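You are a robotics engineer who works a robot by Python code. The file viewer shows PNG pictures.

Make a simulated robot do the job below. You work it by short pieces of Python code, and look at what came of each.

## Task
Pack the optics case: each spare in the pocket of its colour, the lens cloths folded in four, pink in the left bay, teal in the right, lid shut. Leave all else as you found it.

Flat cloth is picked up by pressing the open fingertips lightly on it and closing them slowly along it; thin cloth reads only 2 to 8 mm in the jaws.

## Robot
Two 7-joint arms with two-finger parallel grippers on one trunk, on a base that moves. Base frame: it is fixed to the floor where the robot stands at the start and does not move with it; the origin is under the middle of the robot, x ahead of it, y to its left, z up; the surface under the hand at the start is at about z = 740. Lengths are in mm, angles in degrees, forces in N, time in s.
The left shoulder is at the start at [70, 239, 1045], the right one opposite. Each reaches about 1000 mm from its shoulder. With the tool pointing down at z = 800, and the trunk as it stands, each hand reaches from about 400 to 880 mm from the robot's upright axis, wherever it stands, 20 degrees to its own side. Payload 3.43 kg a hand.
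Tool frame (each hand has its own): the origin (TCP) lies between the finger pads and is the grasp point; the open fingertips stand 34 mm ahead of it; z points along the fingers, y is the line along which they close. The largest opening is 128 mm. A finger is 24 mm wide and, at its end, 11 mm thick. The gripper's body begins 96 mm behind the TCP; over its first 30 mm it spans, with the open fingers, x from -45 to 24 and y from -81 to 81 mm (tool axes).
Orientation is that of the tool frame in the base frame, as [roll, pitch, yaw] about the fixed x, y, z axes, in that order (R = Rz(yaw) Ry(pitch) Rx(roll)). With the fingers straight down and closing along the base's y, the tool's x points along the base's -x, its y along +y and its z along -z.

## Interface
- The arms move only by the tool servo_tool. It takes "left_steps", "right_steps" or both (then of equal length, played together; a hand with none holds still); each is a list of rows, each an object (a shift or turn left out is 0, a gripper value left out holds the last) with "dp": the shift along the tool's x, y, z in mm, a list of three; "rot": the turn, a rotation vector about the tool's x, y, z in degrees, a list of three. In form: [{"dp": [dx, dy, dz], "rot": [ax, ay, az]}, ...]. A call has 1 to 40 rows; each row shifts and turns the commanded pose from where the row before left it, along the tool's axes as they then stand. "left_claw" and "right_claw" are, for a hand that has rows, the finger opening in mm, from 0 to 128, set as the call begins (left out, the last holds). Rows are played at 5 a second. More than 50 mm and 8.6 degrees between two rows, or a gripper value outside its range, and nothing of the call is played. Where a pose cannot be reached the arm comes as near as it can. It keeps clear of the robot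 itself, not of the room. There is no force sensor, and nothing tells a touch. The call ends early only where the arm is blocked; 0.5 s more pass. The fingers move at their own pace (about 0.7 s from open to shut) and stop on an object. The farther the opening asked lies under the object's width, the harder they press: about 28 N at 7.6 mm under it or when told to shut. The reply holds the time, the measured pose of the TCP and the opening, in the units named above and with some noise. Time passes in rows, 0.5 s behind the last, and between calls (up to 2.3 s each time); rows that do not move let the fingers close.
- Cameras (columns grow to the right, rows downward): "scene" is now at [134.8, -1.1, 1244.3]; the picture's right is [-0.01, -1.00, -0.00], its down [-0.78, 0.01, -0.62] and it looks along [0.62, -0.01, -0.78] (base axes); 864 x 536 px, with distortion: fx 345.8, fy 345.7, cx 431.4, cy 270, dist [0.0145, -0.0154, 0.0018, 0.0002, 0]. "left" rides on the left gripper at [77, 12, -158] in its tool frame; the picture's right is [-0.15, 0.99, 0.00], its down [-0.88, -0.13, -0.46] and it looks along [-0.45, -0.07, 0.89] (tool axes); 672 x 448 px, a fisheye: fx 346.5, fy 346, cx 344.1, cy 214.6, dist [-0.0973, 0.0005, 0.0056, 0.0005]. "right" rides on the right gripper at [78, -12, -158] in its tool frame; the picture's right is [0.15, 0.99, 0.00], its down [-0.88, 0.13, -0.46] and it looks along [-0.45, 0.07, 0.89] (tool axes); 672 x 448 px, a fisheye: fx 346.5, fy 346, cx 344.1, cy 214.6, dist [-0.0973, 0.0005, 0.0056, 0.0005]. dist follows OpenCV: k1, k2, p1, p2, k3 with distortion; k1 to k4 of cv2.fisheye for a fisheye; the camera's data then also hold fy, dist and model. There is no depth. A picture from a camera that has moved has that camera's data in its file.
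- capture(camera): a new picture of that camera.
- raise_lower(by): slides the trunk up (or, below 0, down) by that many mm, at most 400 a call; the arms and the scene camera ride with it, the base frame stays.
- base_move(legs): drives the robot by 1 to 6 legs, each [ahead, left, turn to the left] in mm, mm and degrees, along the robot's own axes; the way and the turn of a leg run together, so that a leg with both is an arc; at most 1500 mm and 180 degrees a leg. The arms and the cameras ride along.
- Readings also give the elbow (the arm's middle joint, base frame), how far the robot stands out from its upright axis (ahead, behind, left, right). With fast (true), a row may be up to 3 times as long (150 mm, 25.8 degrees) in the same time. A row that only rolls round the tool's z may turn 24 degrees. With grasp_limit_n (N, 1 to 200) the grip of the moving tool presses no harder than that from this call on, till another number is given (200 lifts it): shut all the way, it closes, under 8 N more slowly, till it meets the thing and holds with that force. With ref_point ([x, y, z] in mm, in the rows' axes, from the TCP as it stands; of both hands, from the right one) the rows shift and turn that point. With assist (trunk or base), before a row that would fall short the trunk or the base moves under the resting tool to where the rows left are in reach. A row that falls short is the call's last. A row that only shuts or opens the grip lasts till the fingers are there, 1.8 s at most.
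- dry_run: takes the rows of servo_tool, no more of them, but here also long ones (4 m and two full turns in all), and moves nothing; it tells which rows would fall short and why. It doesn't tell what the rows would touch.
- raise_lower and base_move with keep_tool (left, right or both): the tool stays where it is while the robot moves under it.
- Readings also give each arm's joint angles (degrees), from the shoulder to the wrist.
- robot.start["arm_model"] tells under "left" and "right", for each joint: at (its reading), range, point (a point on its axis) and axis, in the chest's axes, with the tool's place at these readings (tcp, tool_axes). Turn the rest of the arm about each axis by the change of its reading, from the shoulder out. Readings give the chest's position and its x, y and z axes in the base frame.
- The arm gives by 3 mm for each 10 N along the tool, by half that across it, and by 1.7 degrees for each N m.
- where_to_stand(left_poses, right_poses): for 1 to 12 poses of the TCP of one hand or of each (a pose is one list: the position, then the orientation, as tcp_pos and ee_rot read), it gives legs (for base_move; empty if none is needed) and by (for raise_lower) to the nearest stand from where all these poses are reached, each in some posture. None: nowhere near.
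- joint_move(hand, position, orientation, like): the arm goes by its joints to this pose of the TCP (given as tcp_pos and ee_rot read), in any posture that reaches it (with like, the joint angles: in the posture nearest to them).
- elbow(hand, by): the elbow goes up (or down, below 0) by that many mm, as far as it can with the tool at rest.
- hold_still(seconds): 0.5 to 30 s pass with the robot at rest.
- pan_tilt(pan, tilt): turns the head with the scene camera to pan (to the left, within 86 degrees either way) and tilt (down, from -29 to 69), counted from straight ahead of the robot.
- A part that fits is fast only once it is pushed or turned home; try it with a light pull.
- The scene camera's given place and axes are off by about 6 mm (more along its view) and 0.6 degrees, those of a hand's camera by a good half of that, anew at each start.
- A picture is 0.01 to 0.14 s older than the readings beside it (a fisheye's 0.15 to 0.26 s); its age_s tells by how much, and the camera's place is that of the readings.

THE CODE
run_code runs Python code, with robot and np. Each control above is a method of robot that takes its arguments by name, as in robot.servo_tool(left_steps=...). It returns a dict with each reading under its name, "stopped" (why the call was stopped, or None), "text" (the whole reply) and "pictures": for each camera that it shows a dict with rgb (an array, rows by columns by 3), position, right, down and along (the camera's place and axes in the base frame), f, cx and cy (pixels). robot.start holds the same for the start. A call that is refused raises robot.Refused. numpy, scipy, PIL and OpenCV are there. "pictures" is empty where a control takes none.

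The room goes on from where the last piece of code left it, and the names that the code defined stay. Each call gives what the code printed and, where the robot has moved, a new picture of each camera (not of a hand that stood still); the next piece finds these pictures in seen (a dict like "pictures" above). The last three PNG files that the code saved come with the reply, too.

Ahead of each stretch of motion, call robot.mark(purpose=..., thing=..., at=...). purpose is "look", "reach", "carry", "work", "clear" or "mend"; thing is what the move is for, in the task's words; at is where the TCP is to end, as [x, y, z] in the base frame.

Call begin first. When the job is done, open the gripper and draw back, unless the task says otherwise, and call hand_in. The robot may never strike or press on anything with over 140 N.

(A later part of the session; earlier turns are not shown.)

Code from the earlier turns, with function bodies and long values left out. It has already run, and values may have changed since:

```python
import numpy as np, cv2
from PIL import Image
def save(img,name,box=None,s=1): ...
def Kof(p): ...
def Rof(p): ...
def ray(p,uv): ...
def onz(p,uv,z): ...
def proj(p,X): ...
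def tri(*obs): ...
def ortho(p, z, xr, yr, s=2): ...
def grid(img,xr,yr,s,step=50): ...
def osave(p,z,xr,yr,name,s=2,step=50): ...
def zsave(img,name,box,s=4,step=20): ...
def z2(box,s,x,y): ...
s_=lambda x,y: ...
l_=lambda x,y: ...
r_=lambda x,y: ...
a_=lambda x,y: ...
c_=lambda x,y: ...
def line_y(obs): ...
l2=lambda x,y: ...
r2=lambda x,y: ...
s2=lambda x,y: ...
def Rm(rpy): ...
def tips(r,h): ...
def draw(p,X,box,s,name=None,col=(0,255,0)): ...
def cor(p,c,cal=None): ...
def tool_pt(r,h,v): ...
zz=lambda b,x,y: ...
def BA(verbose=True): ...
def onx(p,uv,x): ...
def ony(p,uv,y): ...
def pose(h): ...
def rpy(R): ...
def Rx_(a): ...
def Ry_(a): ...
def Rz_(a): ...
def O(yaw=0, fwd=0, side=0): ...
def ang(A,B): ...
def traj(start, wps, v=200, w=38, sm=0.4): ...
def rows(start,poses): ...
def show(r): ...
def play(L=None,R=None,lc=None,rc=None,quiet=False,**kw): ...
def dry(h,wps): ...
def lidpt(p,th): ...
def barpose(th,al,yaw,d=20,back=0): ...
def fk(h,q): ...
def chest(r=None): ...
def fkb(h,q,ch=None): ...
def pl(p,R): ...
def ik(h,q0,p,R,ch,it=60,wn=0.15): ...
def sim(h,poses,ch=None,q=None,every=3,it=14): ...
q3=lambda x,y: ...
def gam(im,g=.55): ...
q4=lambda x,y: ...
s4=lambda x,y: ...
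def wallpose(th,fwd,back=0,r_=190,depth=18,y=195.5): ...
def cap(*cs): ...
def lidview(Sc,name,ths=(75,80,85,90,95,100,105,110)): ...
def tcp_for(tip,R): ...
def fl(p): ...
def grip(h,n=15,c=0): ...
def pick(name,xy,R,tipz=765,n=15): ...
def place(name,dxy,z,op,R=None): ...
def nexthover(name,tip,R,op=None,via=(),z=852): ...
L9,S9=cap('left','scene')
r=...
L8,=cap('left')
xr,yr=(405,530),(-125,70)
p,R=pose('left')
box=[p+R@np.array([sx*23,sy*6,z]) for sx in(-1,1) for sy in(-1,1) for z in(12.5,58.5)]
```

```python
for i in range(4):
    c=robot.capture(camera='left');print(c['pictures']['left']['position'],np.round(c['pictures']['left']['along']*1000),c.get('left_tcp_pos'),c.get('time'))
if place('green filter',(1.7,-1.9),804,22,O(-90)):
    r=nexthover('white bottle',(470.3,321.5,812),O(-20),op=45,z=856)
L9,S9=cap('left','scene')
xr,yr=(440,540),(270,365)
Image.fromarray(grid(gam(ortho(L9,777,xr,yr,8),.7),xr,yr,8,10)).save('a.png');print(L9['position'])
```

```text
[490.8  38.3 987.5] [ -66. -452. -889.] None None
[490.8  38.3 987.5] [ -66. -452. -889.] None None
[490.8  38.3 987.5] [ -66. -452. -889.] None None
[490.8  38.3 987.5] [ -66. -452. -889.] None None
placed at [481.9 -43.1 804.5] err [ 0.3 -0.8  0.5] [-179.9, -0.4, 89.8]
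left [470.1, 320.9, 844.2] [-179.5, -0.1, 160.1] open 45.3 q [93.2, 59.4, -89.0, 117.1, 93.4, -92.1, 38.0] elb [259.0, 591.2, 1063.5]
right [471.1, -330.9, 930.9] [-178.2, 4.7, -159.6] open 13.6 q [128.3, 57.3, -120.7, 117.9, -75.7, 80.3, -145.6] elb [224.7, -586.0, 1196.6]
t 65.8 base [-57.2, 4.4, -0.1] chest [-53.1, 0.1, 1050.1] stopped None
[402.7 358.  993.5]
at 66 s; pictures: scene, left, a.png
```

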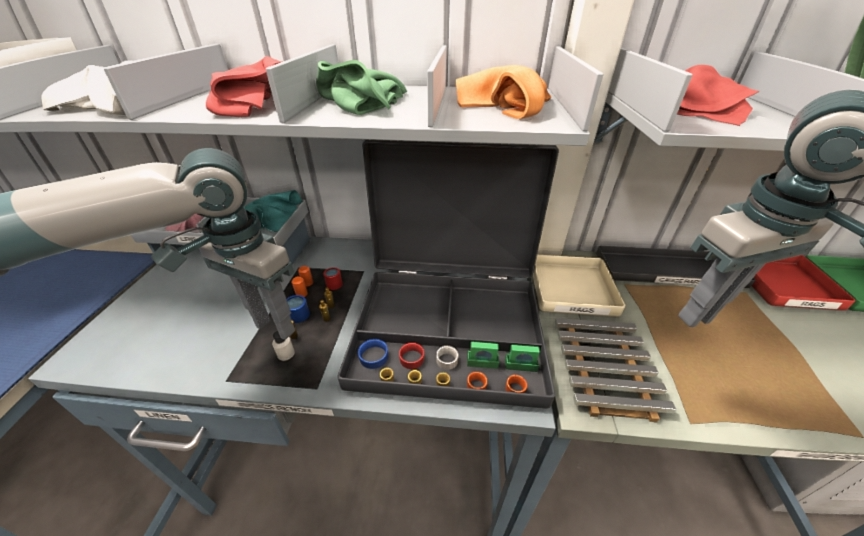

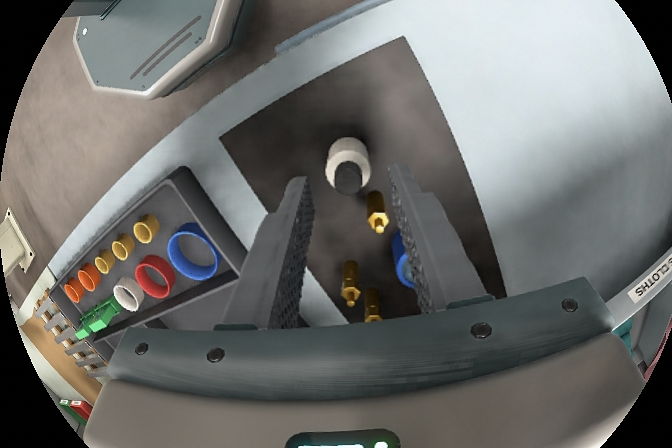

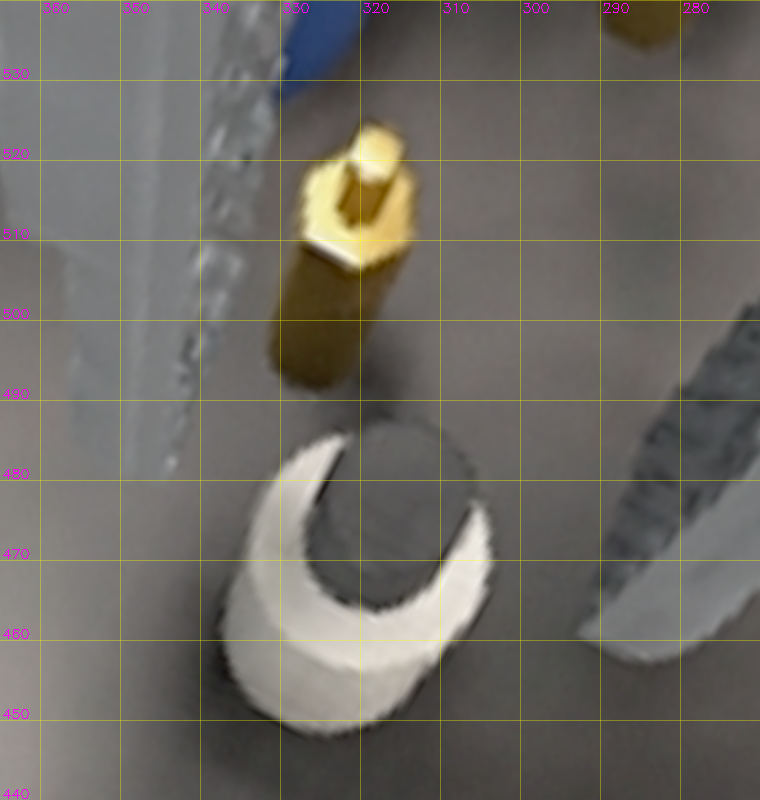

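```python
def carry(name,xy,R,tipz=765,via=None,z=852,h=29):
    p,R0=pose('left');hv=tcp_for([xy[0],xy[1],tipz+h],R);robot.mark(purpose="carry",thing=name,at=fl(hv))
    zt=z-799+tcp_for([0,0,765],R)[2]
    via=via if via is not None else [((p[0],p[1]-3,zt),R0,140)]
    return play(L=traj((p,R0),[*via,((hv[0],hv[1]+18,zt),R),(hv,R,100)],v=220,w=41))
def lookpocket(xy,w=45):
    Lc_,=cap('left');xr,yr=(xy[0]-w,xy[0]+w),(xy[1]-w,xy[1]+w);s=int(360/w)
    Image.fromarray(grid(gam(ortho(Lc_,757.5,xr,yr,s),.7),xr,yr,s,10)).save('a.png');p,R=pose('left');print('cam',Lc_['position'],'tip',p+R[:,2]*34);return Lc_
r=pick('white bottle',(471.5,319),O(-20),tipz=764.5)
if 24<r['left_opening']<34:
    r=carry('white bottle',(480,23.3),O(-20));Lq=lookpocket((475,25))
```

```text
picked at [ 0.2  1.  -0.2] opening 28.9
left [479.2, 23.3, 829.4] [179.8, 0.0, 160.2] open 28.6 q [93.0, 20.8, -90.9, 108.1, 92.4, -89.3, 67.4] elb [425.4, 360.7, 1068.2]
right [472.1, -332.0, 931.0] [-178.3, 4.8, -159.6] open 13.6 q [128.5, 57.2, -120.6, 117.9, -75.4, 80.6, -145.6] elb [224.3, -587.3, 1197.4]
t 71.7 base [-57.2, 4.4, -0.1] chest [-51.8, -0.4, 1047.6] stopped None
cam [411.   59.8 978. ] tip [479.2  23.4 795.4]
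at 72 s; pictures: scene, left, a.png
```

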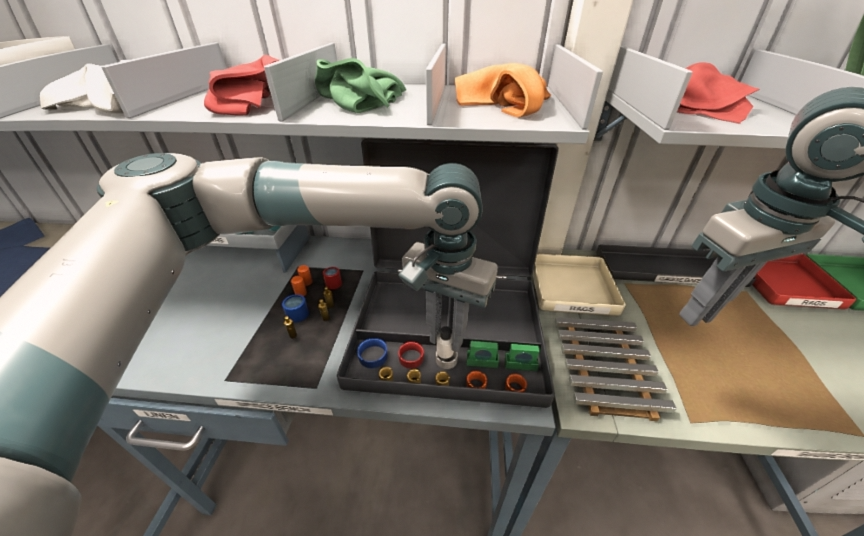

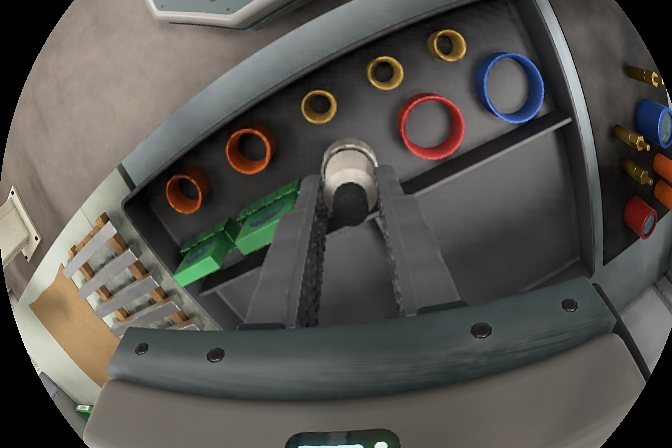

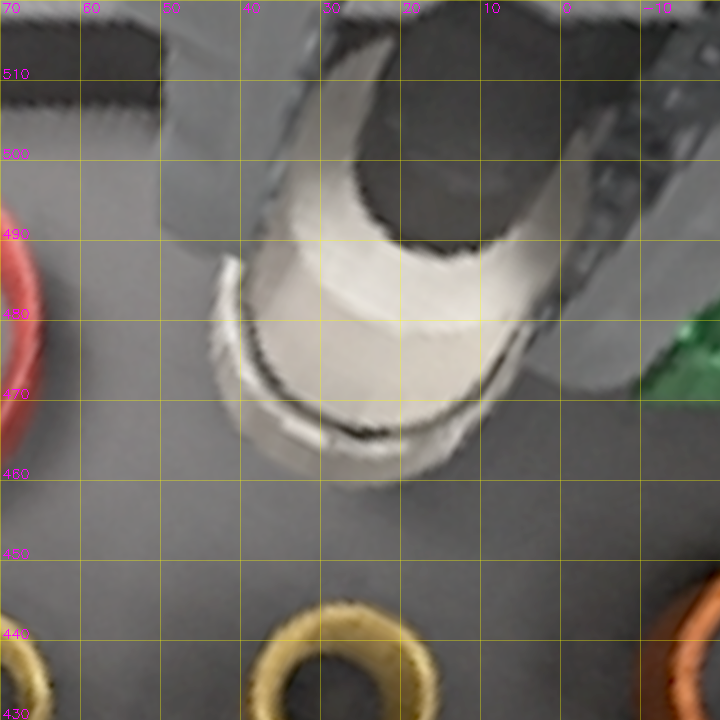

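```python
def lookspare(xy,z,w=45):
    Lc_,=cap('left');xr,yr=(xy[0]-w,xy[0]+w),(xy[1]-w,xy[1]+w);s=int(360/w)
    Image.fromarray(grid(gam(ortho(Lc_,z,xr,yr,s),.6),xr,yr,s,10)).save('a.png');p,R=pose('left');print('cam',Lc_['position'],'tip',p+R[:,2]*34);return Lc_
if place('white bottle',(3.5,-1.3),803,36,O(-20)):
    r=nexthover('brass nozzle',(513,320.5,808),O(-10),z=858);Lq=lookspare((513,320),777,36)
```

```text
placed at [481.9  21.6 801.2] err [-0.8 -0.4 -1.8] [-179.9, 0.3, 159.6]
left [514.1, 321.8, 839.5] [-179.7, -0.2, 170.2] open 35.5 q [93.2, 55.3, -90.3, 108.8, 92.5, -91.5, 43.8] elb [284.2, 572.3, 1067.3]
right [470.0, -331.6, 930.0] [-178.2, 4.6, -159.6] open 13.6 q [128.2, 57.3, -120.8, 118.0, -75.8, 80.2, -145.5] elb [226.7, -582.5, 1195.4]
t 77.4 base [-57.2, 4.4, -0.1] chest [-52.0, -0.6, 1051.4] stopped None
cam [442.3 345.3 988.3] tip [514.  321.6 805.5]
at 77 s; pictures: scene, left, a.png
```

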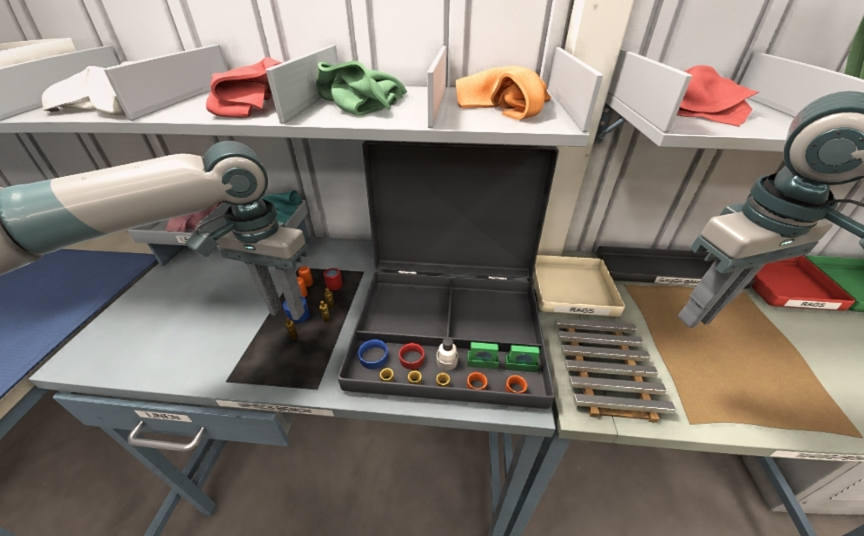

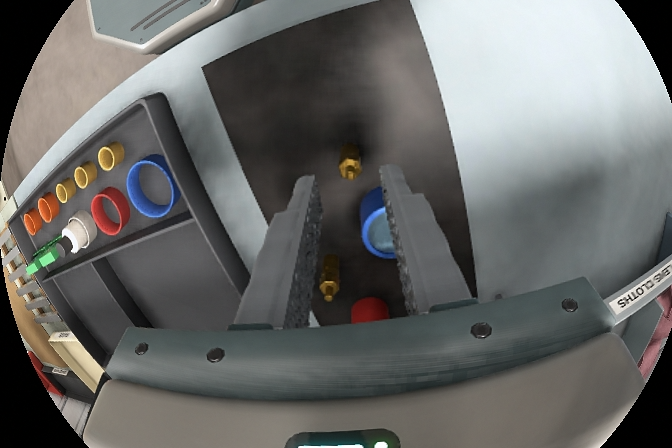

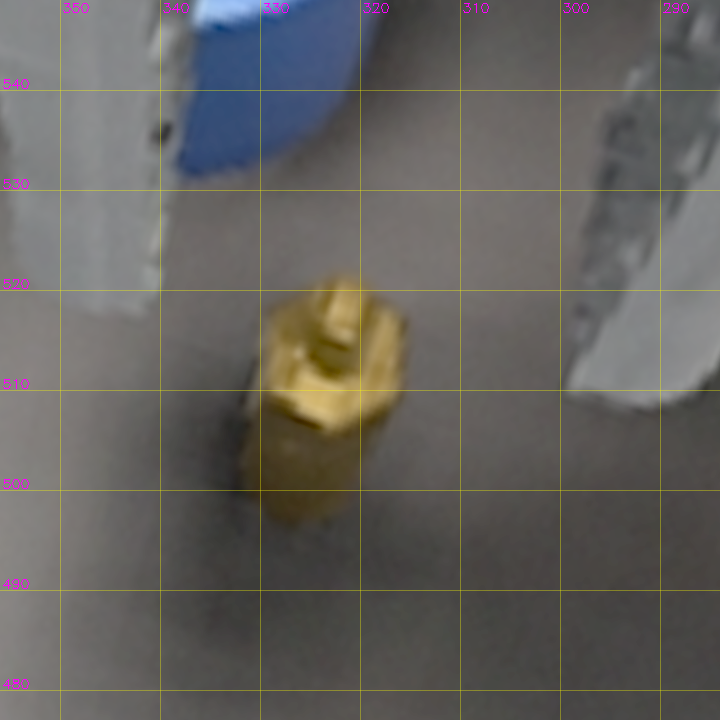

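```python
r=pick('brass nozzle',(513.7,322.3),O(-10),tipz=764.5,n=12)
if 10<r['left_opening']<17:
    r=carry('brass nozzle',(431.5,27.3),O(-10),via=[((508,319,848),O(-10),140)]);Lq=lookpocket((431,27),30)
```

```text
picked at [-0.5 -1.5  1.8] opening 15.2
left [432.5, 28.8, 827.6] [179.6, 0.0, 170.2] open 15.1 q [93.3, 21.4, -90.3, 116.3, 92.9, -89.9, 85.1] elb [422.3, 368.6, 1066.4]
right [470.1, -332.7, 930.6] [-178.3, 4.7, -159.6] open 13.6 q [129.1, 57.1, -120.4, 117.5, -74.7, 81.1, -145.9] elb [224.9, -588.7, 1192.7]
t 83.8 base [-57.2, 4.4, -0.1] chest [-51.9, -0.4, 1041.7] stopped None
cam [359.   49.4 975. ] tip [432.5  29.  793.6]
at 84 s; pictures: scene, left, a.png
```

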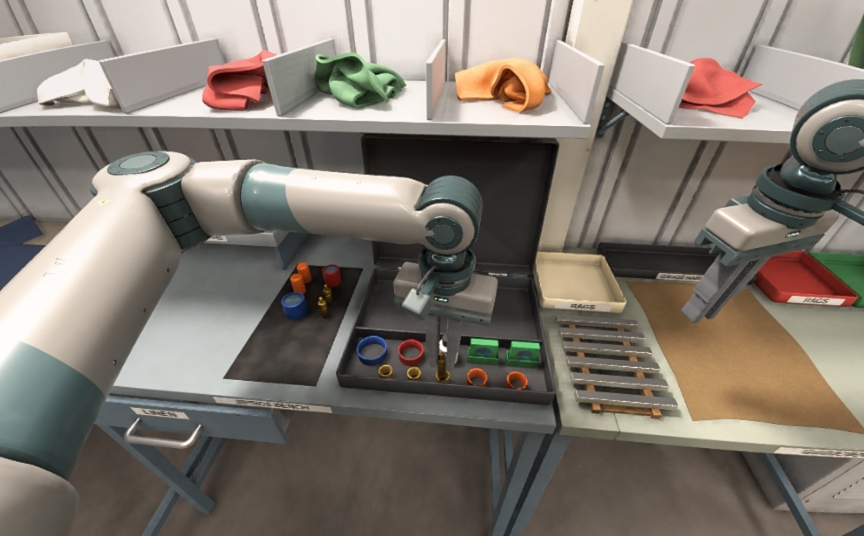

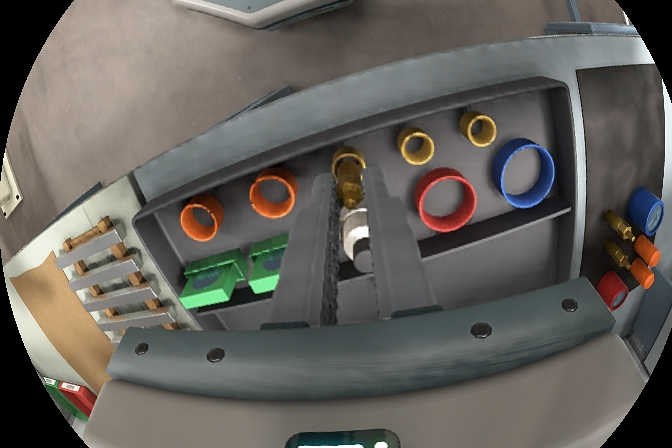

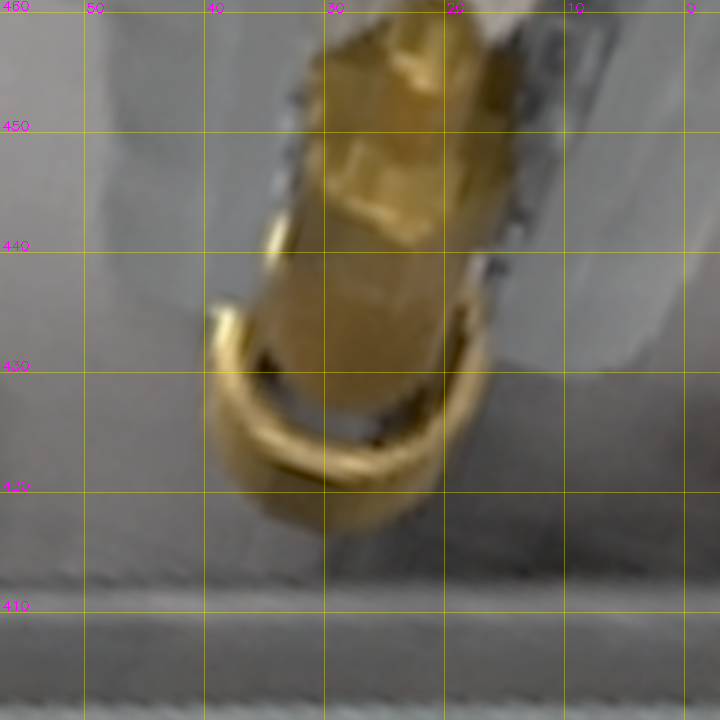

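```python
if place('brass nozzle',(1.5,-0.8),804,30,O(-10)):
    r=nexthover('brass nozzle',(561.5,273.5,808),O(0,12),z=858);Lq=lookspare((580,275),777,36)
```

```text
placed at [435.   26.1 802.7] err [ 1.  -1.9 -1.3] [179.9, 0.1, 170.2]
left [552.5, 272.2, 838.6] [-179.8, 11.8, -179.8] open 29.7 q [93.4, 51.1, -90.1, 111.9, 82.5, -85.6, 61.3] elb [310.2, 553.4, 1062.7]
right [470.5, -330.5, 930.0] [-178.2, 4.6, -159.6] open 13.6 q [128.9, 57.2, -120.5, 117.7, -75.0, 80.9, -145.8] elb [223.1, -585.4, 1192.5]
t 88.9 base [-57.2, 4.4, -0.1] chest [-51.8, -1.2, 1044.0] stopped None
cam [448.2 283.5 969.8] tip [559.5 272.1 805.3]
at 89 s; pictures: scene, left, a.png
```

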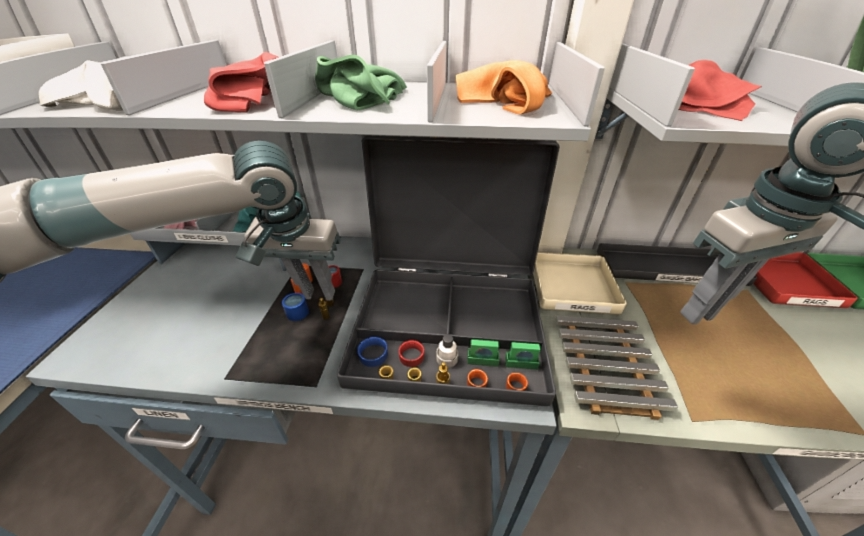

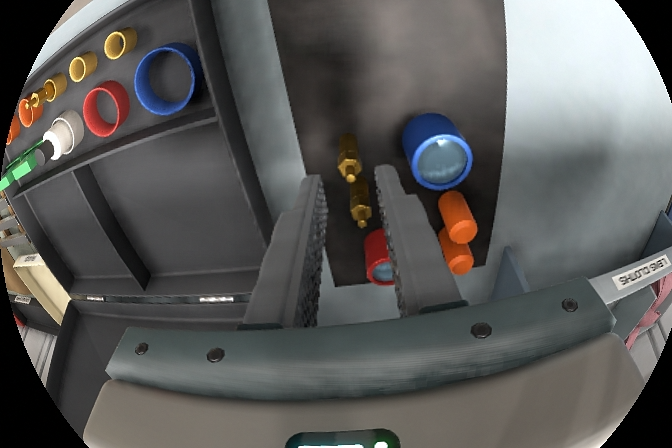

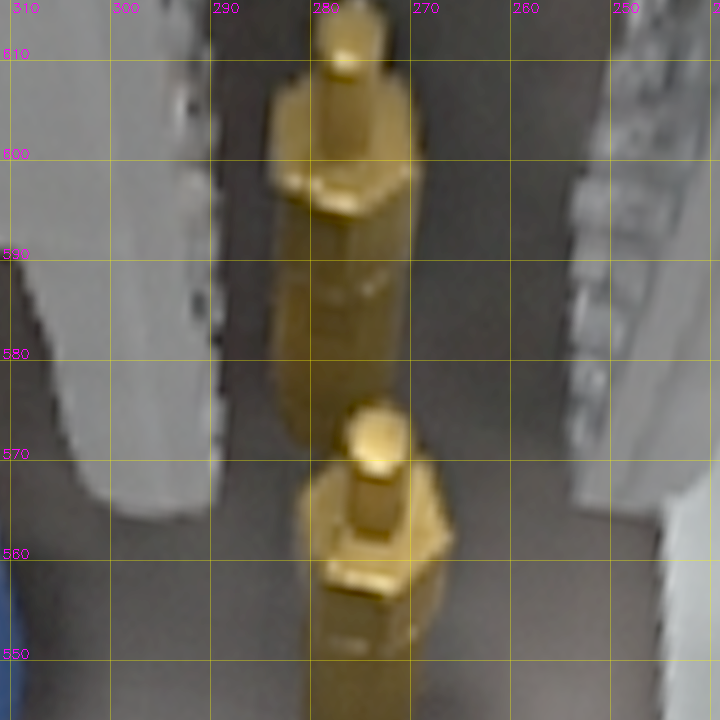

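```python
Rn=O(0,12)
r=pick('brass nozzle',(563.5,273.8),Rn,tipz=765,n=12);zp=pose('left')[0][2]
if 10<r['left_opening']<18:
    r=carry('brass nozzle',(434,75.2),Rn,via=[((548,271,848),Rn,140)]);Lq=lookpocket((435,75),30)
```

```text
picked at [0.3 1.7 0.6] opening 14.9
left [425.9, 75.6, 828.7] [-180.0, 12.0, -179.9] open 14.9 q [92.8, 28.3, -90.9, 129.5, 80.2, -91.1, 101.4] elb [405.3, 415.3, 1067.4]
right [471.0, -332.0, 930.7] [-178.3, 4.8, -159.7] open 13.6 q [128.6, 57.2, -120.7, 117.9, -75.4, 80.5, -145.7] elb [224.1, -585.5, 1190.5]
t 95.0 base [-57.2, 4.4, -0.1] chest [-52.6, -1.0, 1049.2] stopped None
cam [321.4  85.1 958.2] tip [433.   75.6 795.4]
at 95 s; pictures: scene, left, a.png
```

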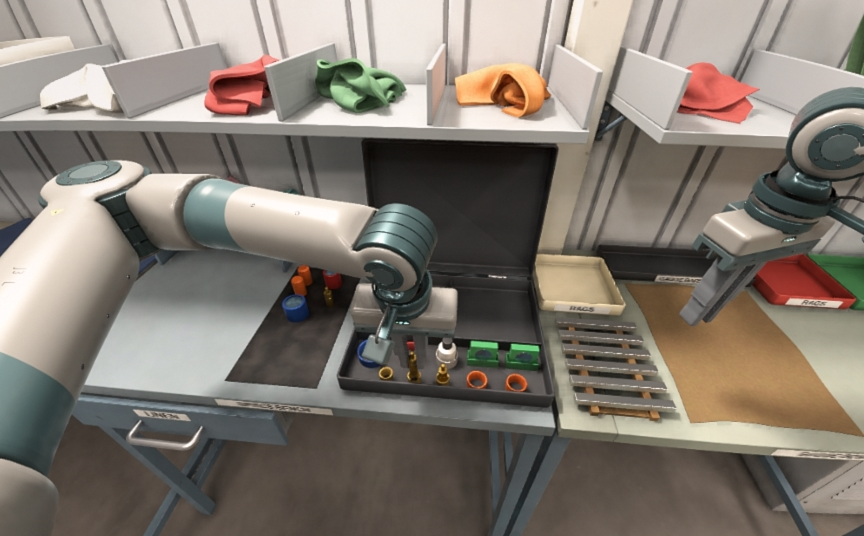

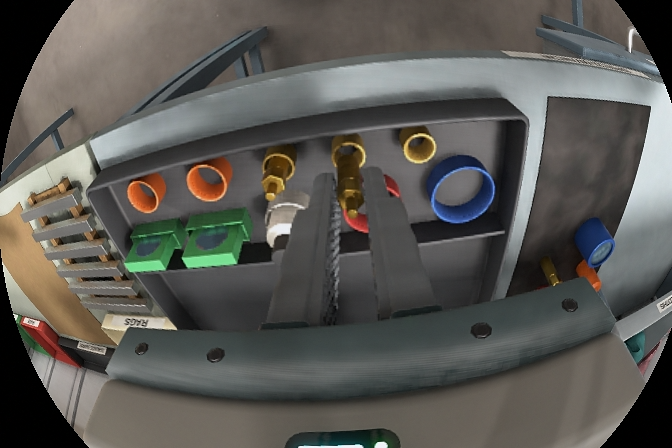

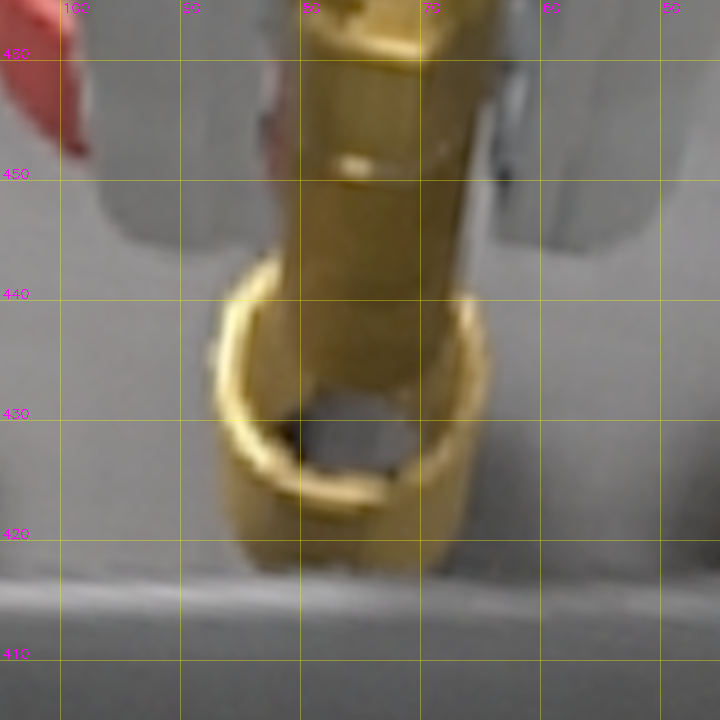

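```python
if place('brass nozzle',(0.7,0.4),zp+4,30,Rn):
    Rn=O(0,17);r=nexthover('brass nozzle',(600,276.6,808),Rn,z=858);Lq=lookspare((600,276),781,30)
```

```text
placed at [427.8  76.2 802.3] err [ 1.2  0.2 -0.6] [-179.9, 12.0, -179.8]
left [588.2, 276.9, 842.1] [-179.8, 17.1, -179.8] open 29.9 q [93.0, 50.3, -89.9, 108.9, 77.8, -82.7, 59.6] elb [311.2, 547.6, 1061.1]
right [470.4, -331.0, 930.8] [-178.2, 4.6, -159.5] open 13.6 q [129.0, 57.1, -120.4, 117.6, -74.8, 81.0, -145.9] elb [221.0, -583.0, 1191.9]
t 100.1 base [-57.2, 4.4, -0.1] chest [-52.4, 0.4, 1042.4] stopped None
cam [473.9 286.  961.8] tip [598.2 276.8 809.6]
at 100 s; pictures: scene, left, a.png
```

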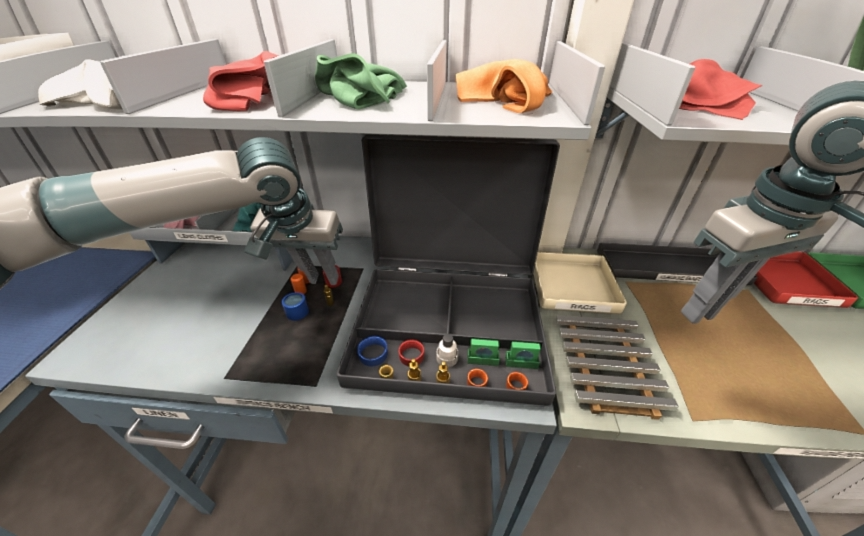

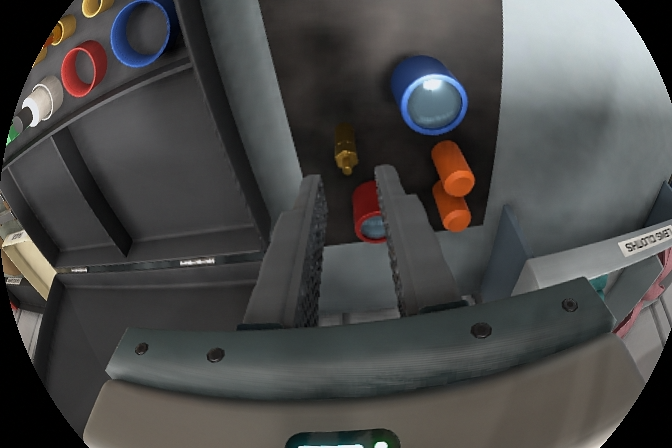

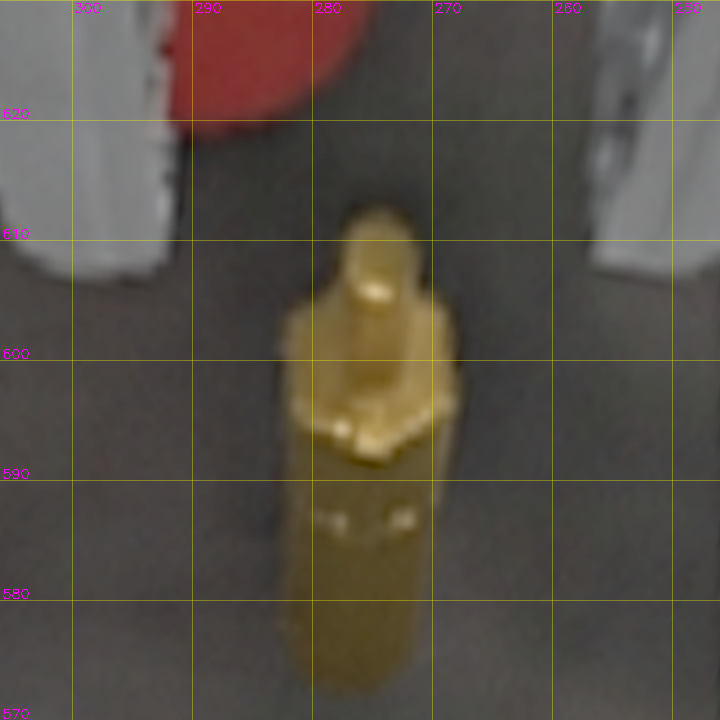

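```python
r=pick('brass nozzle',(602,275.2),Rn,tipz=765.5,n=12);zp=pose('left')[0][2]
if 10<r['left_opening']<18:
    r=carry('brass nozzle',(434.8,123.2),Rn,via=[((575,270,846),Rn,140)]);Lq=lookpocket((437,123),30)
```

```text
picked at [-1.4  0.9 -1.7] opening 14.8
left [426.3, 123.5, 825.7] [179.7, 17.2, -179.9] open 14.8 q [92.9, 35.0, -91.6, 135.7, 74.7, -91.8, 100.7] elb [383.8, 460.2, 1059.8]
right [470.4, -331.5, 930.8] [-178.3, 4.7, -159.6] open 13.6 q [129.0, 57.1, -120.5, 117.6, -74.9, 81.0, -145.9] elb [224.1, -585.9, 1190.9]
t 105.9 base [-57.2, 4.4, -0.1] chest [-53.2, -0.1, 1042.0] stopped None
cam [311. 131. 945.] tip [436.4 123.7 793.2]
at 106 s; pictures: scene, left, a.png
```

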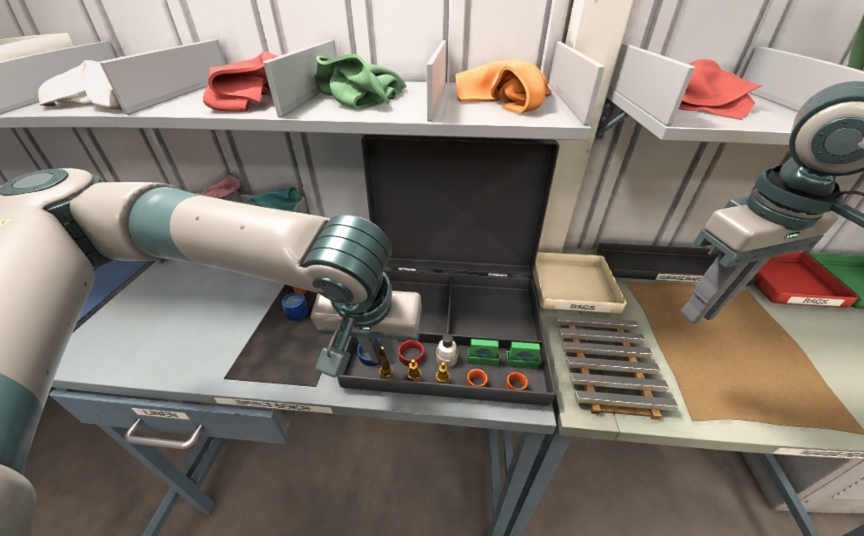

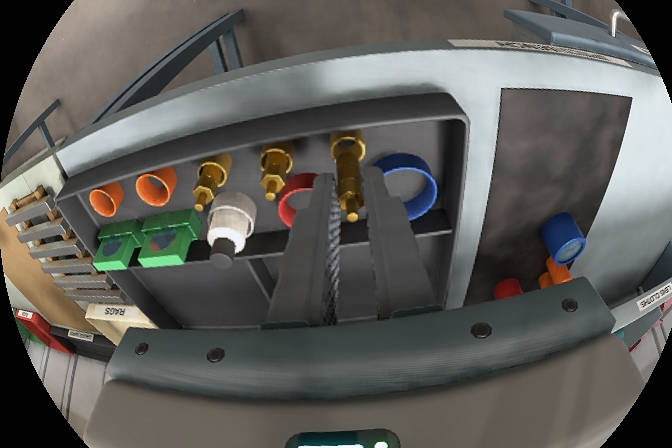

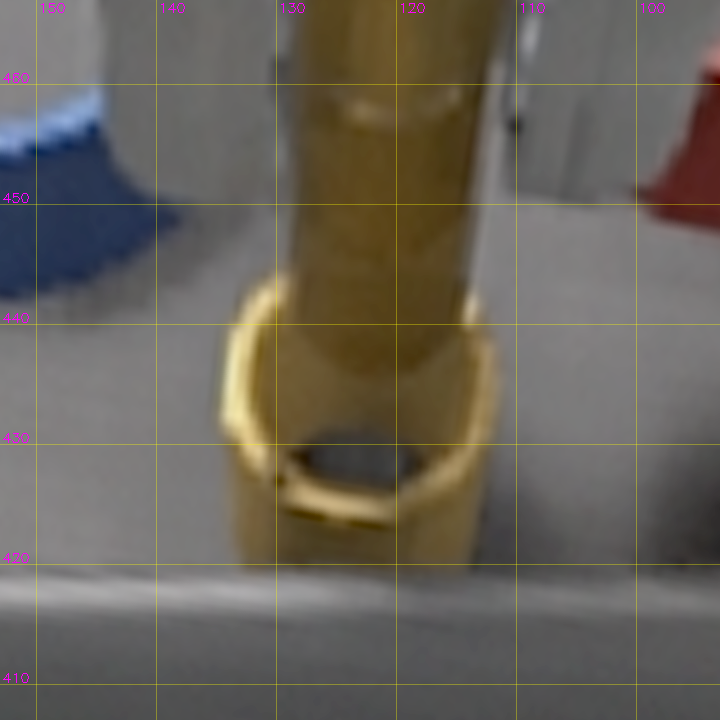

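```python
if place('brass nozzle',(-1.4,1.3),zp+4.5,26,Rn):
    Rn=O(0,12)
    p,R0=pose('left');hv=tcp_for((568,334.5,800),Rn);robot.mark(purpose="reach",thing="blue lens",at=fl(hv))
    r=play(L=traj((p,R0),[(p+[0,0,35],R0,130)],sm=.2)[:-1]+traj((p+[0,0,35],R0),[(p+[10,20,52],R0,160),(hv+[-15,-15,8],Rn),(hv,Rn)],v=230,sm=.4),lc=58) if False else None
    r=nexthover('blue lens',(568,334.5,800),Rn,z=850,op=40);Lq=lookspare((567,334),778,36)
```

```text
placed at [425.8 123.1 800.4] err [ 0.9 -1.7 -0.4] [179.8, 17.2, -180.0]
left [556.8, 335.8, 833.1] [-179.7, 12.1, -179.6] open 39.7 q [92.1, 57.3, -89.9, 109.5, 82.1, -83.8, 53.0] elb [271.5, 582.6, 1060.1]
right [470.5, -332.1, 929.9] [-178.2, 4.8, -159.5] open 13.6 q [128.6, 57.2, -120.7, 117.8, -75.4, 80.5, -145.7] elb [223.8, -584.1, 1194.0]
t 110.9 base [-57.2, 4.4, -0.1] chest [-51.8, 0.2, 1047.9] stopped None
cam [451.8 345.3 962.8] tip [563.9 335.7 799.9]
at 111 s; pictures: scene, left, a.png
```

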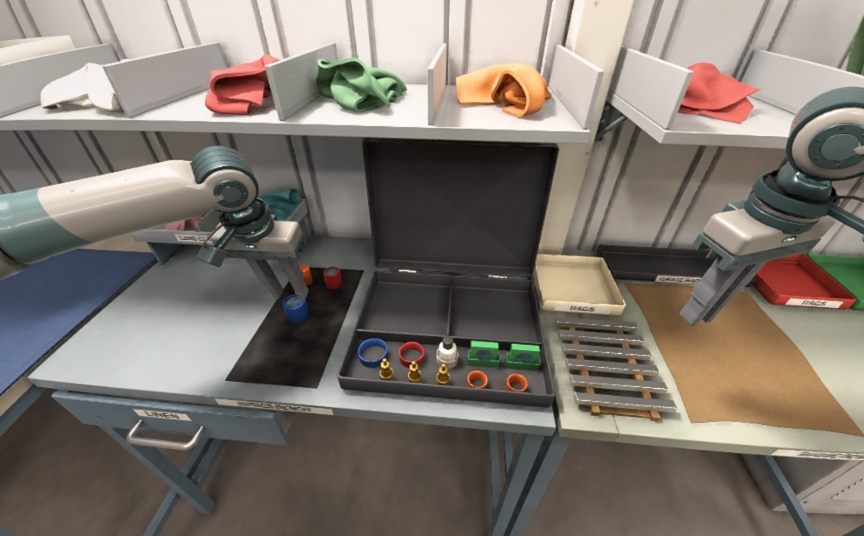

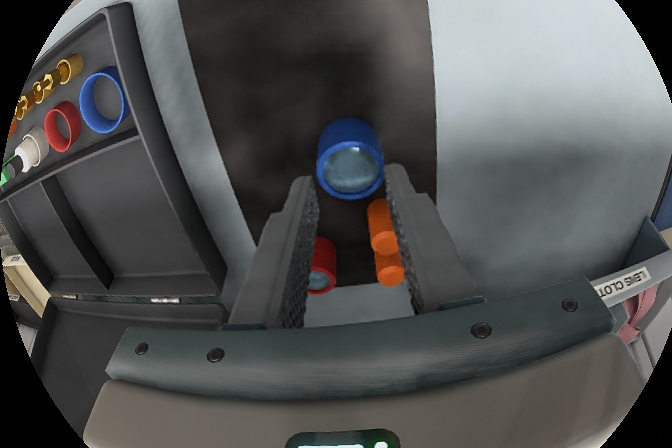

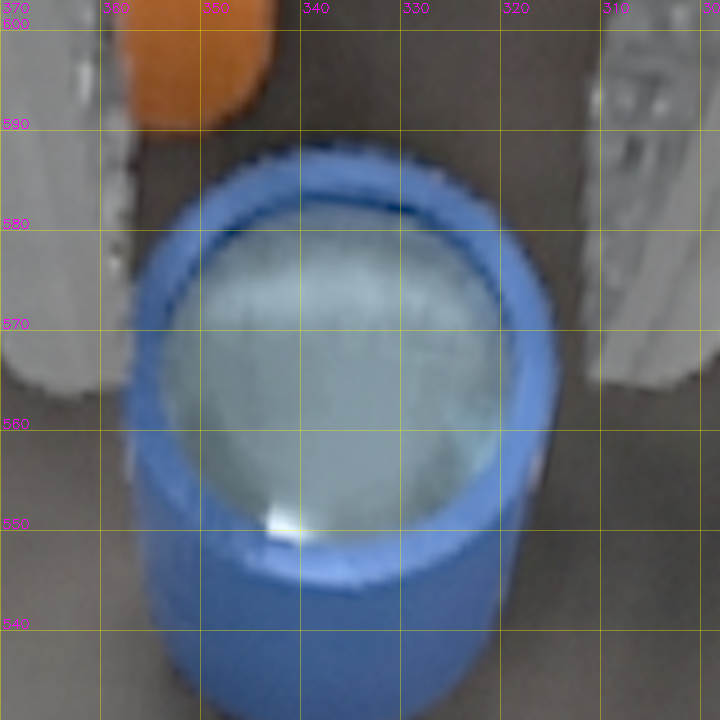

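```python
def pick(name,xy,R,tipz=765,n=15,op=None):
    g=tcp_for([xy[0],xy[1],tipz],R);robot.mark(purpose="reach",thing=name,at=fl(g))
    p0,_=pose('left');up=g+[0,0,max(5,(p0[2]-g[2])*.65)]
    r=play(L=traj(pose('left'),[(up,R,90 if op is None else 35),(g,R,90)]),quiet=True,lc=op);r=grip('left',n)
    print('picked at',pose('left')[0]-g,'opening',r['left_opening']);return r
r=pick('blue lens',(567.5,335.8),Rn,tipz=765,n=15,op=58);zp=pose('left')[0][2]
if 38<r['left_opening']<47:
    r=carry('blue lens',(478,157.3),Rn,via=[((545,328,840),Rn,140)],z=846);Lq=lookpocket((478,157),40)
```

```text
picked at [ 2.9 -1.6  0.7] opening 43.0
left [470.6, 157.6, 825.6] [-179.8, 12.1, -179.6] open 42.9 q [92.2, 40.5, -90.1, 126.6, 79.9, -89.1, 86.6] elb [359.5, 492.5, 1057.0]
right [470.6, -331.5, 930.8] [-178.4, 4.6, -159.7] open 13.6 q [129.0, 57.2, -120.5, 117.6, -74.9, 81.0, -145.9] elb [223.9, -585.5, 1190.7]
t 116.5 base [-57.2, 4.4, -0.1] chest [-51.8, -0.4, 1042.1] stopped None
cam [364.1 166.8 954.2] tip [477.7 157.5 792.4]
at 116 s; pictures: scene, left, a.png
```

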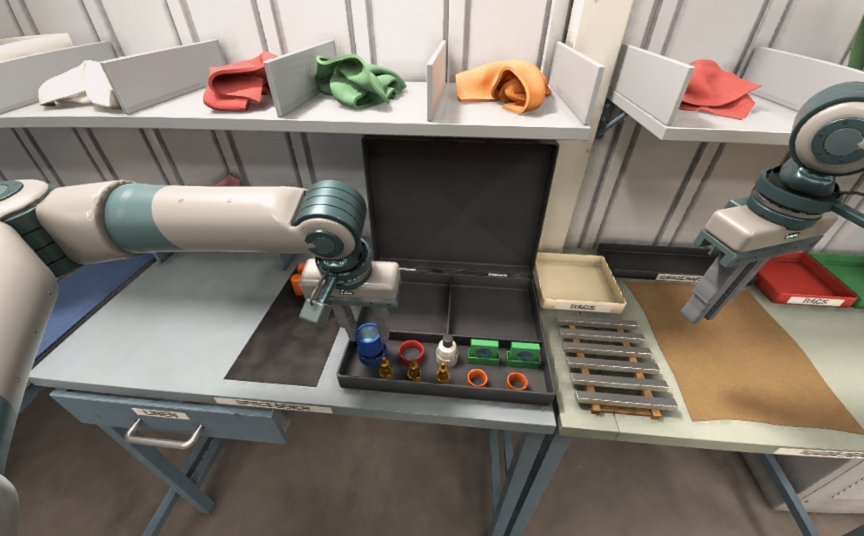

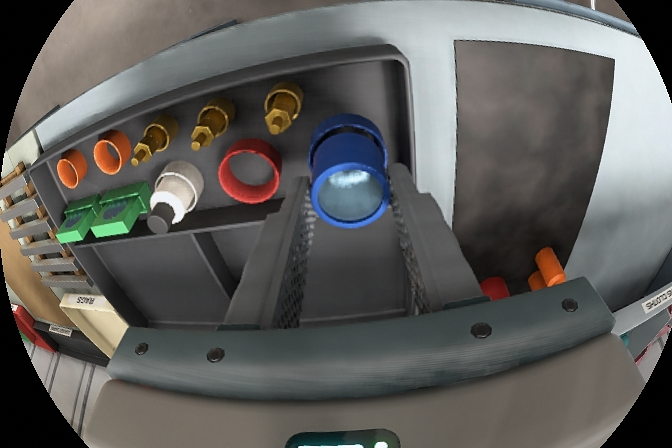

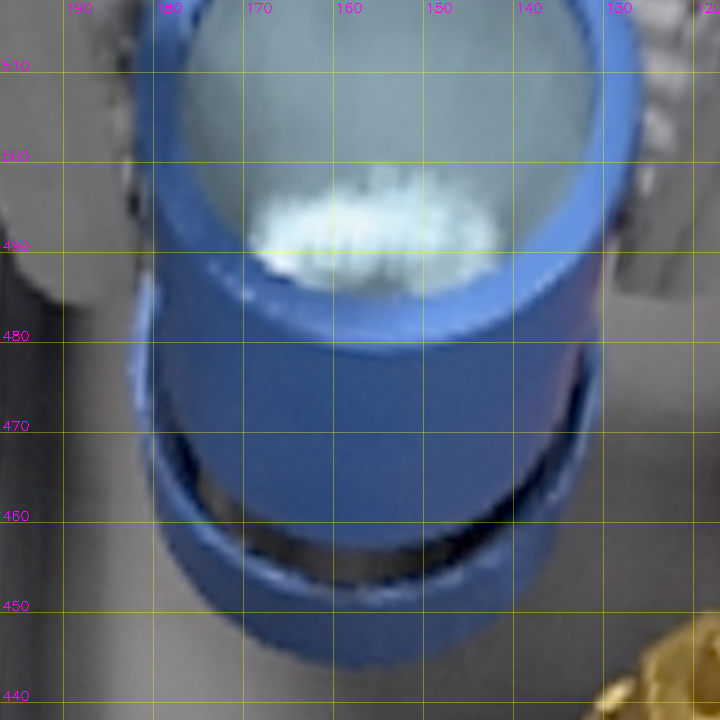

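```python
if place('blue lens',(1.7,0),zp+4.3,49,Rn):
    Rn=O(0,22);r=nexthover('orange cylinder',(631,353.5,802),Rn,z=850);Lq=lookspare((648,340),781,60)
```

```text
placed at [472.8 157.3 804.9] err [ 0.5 -0.3  1.6] [180.0, 12.0, 179.8]
left [616.7, 350.7, 832.3] [-179.8, 22.0, -179.7] open 49.2 q [91.2, 56.8, -90.4, 105.1, 73.9, -75.8, 50.7] elb [276.4, 579.5, 1050.8]
right [470.2, -330.7, 929.7] [-178.2, 4.7, -159.5] open 13.6 q [128.8, 57.2, -120.6, 117.7, -75.1, 80.8, -145.8] elb [228.1, -584.5, 1193.9]
t 121.4 base [-57.2, 4.4, -0.1] chest [-52.6, 1.0, 1044.8] stopped None
cam [491.9 359.7 941.4] tip [629.4 350.6 800.8]
at 121 s; pictures: scene, left, a.png
```

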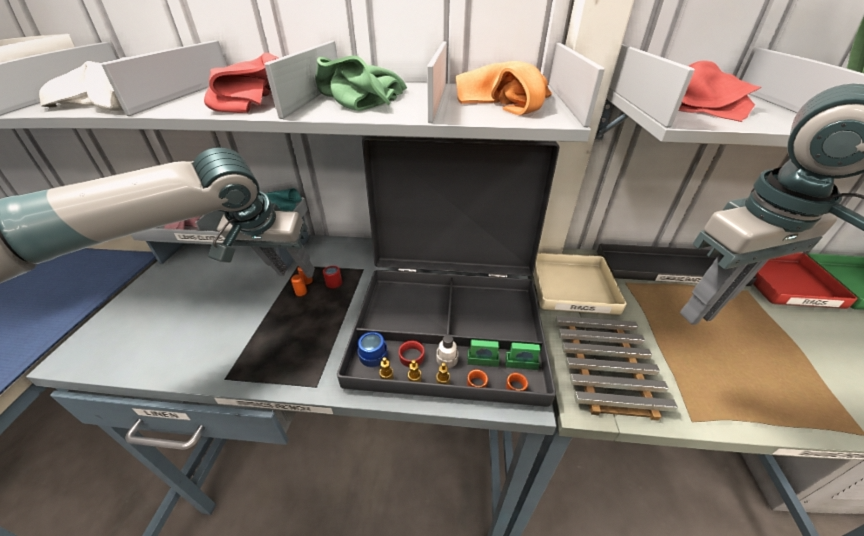

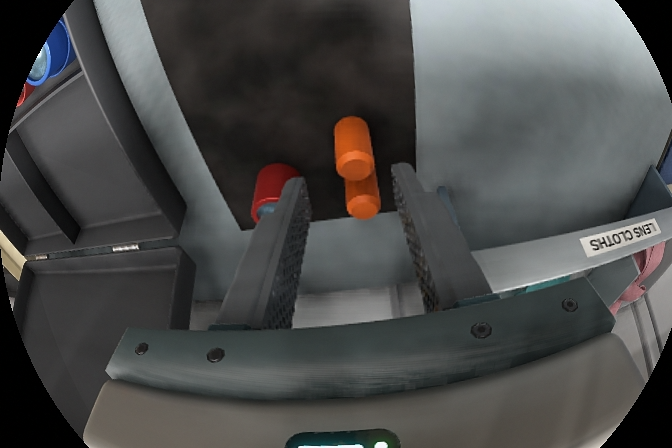

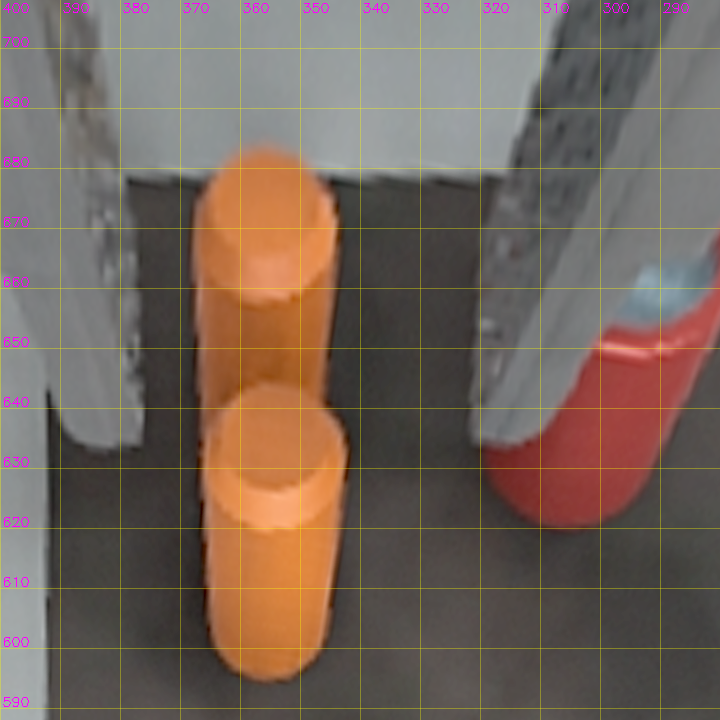

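```python
r=pick('orange cylinder',(635,354.2),Rn,tipz=766,n=15,op=38);zp=pose('left')[0][2]
if 19<r['left_opening']<27:
    r=carry('orange cylinder',(437,-94.8),Rn,tipz=766,via=[((590,345,825),Rn,140),((520,265,866),Rn)],z=868);Lq=lookpocket((437,-95),30)
```

```text
picked at [0.4 0.3 0.6] opening 23.0
left [423.9, -93.0, 825.7] [-179.9, 22.0, 179.9] open 23.0 q [92.7, 3.0, -92.0, 117.9, 71.2, -96.2, 114.2] elb [444.7, 231.7, 1064.0]
right [471.1, -333.2, 930.1] [-178.3, 4.8, -159.6] open 13.6 q [128.9, 57.1, -120.4, 117.7, -74.9, 81.0, -145.7] elb [222.2, -583.2, 1191.7]
t 128.9 base [-57.2, 4.4, -0.1] chest [-52.5, -2.1, 1042.8] stopped None
cam [299.2 -82.6 934.3] tip [436.6 -93.1 794.2]
at 129 s; pictures: scene, left, a.png
```

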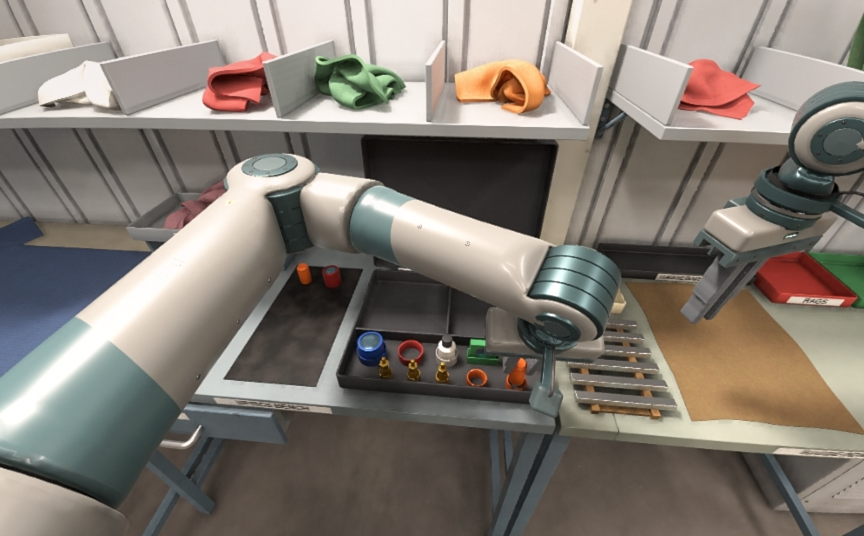

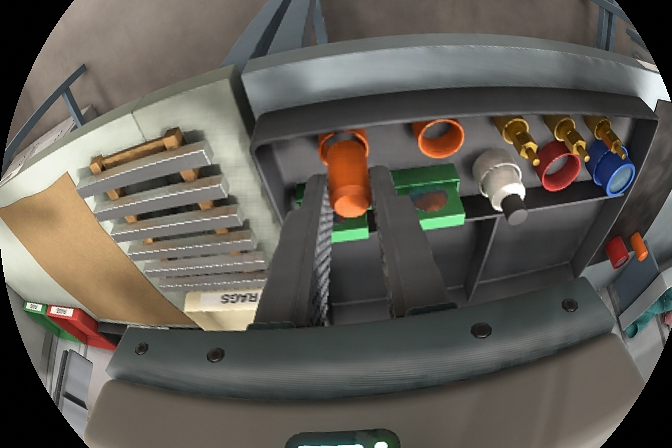

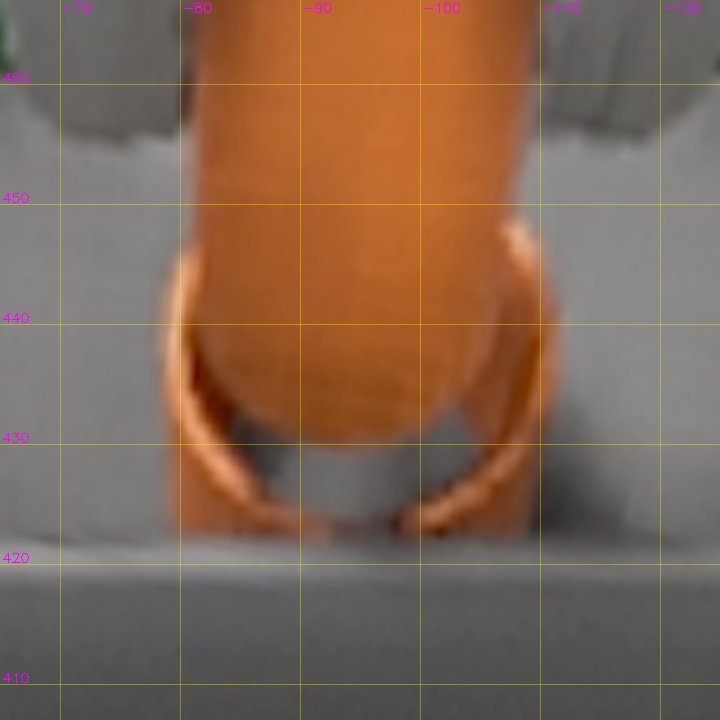

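```python
if place('orange cylinder',(2.0,-1.5),zp+4.3,37,Rn):
    Rn=O(0,28);r=nexthover('orange cylinder',(672,355.5,800),Rn,z=858,via=[((520,250,858),O(0,26))]);Lq=lookspare((668,325),781,60)
```

```text
placed at [426.3 -96.2 803.1] err [ 0.4 -1.7  0.7] [-180.0, 22.0, 179.9]
left [653.8, 356.0, 829.5] [180.0, 28.3, 179.9] open 36.8 q [90.8, 55.9, -92.0, 101.8, 68.6, -69.3, 50.2] elb [282.5, 575.7, 1049.1]
right [470.9, -330.9, 931.5] [-178.2, 4.7, -159.6] open 13.6 q [128.7, 57.2, -120.5, 117.7, -75.2, 80.8, -145.8] elb [222.7, -582.9, 1193.4]
t 135.2 base [-57.2, 4.4, -0.1] chest [-52.2, -0.2, 1046.2] stopped None
cam [518.3 365.8 925.4] tip [669.9 356.  799.6]
at 135 s; pictures: scene, left, a.png
```

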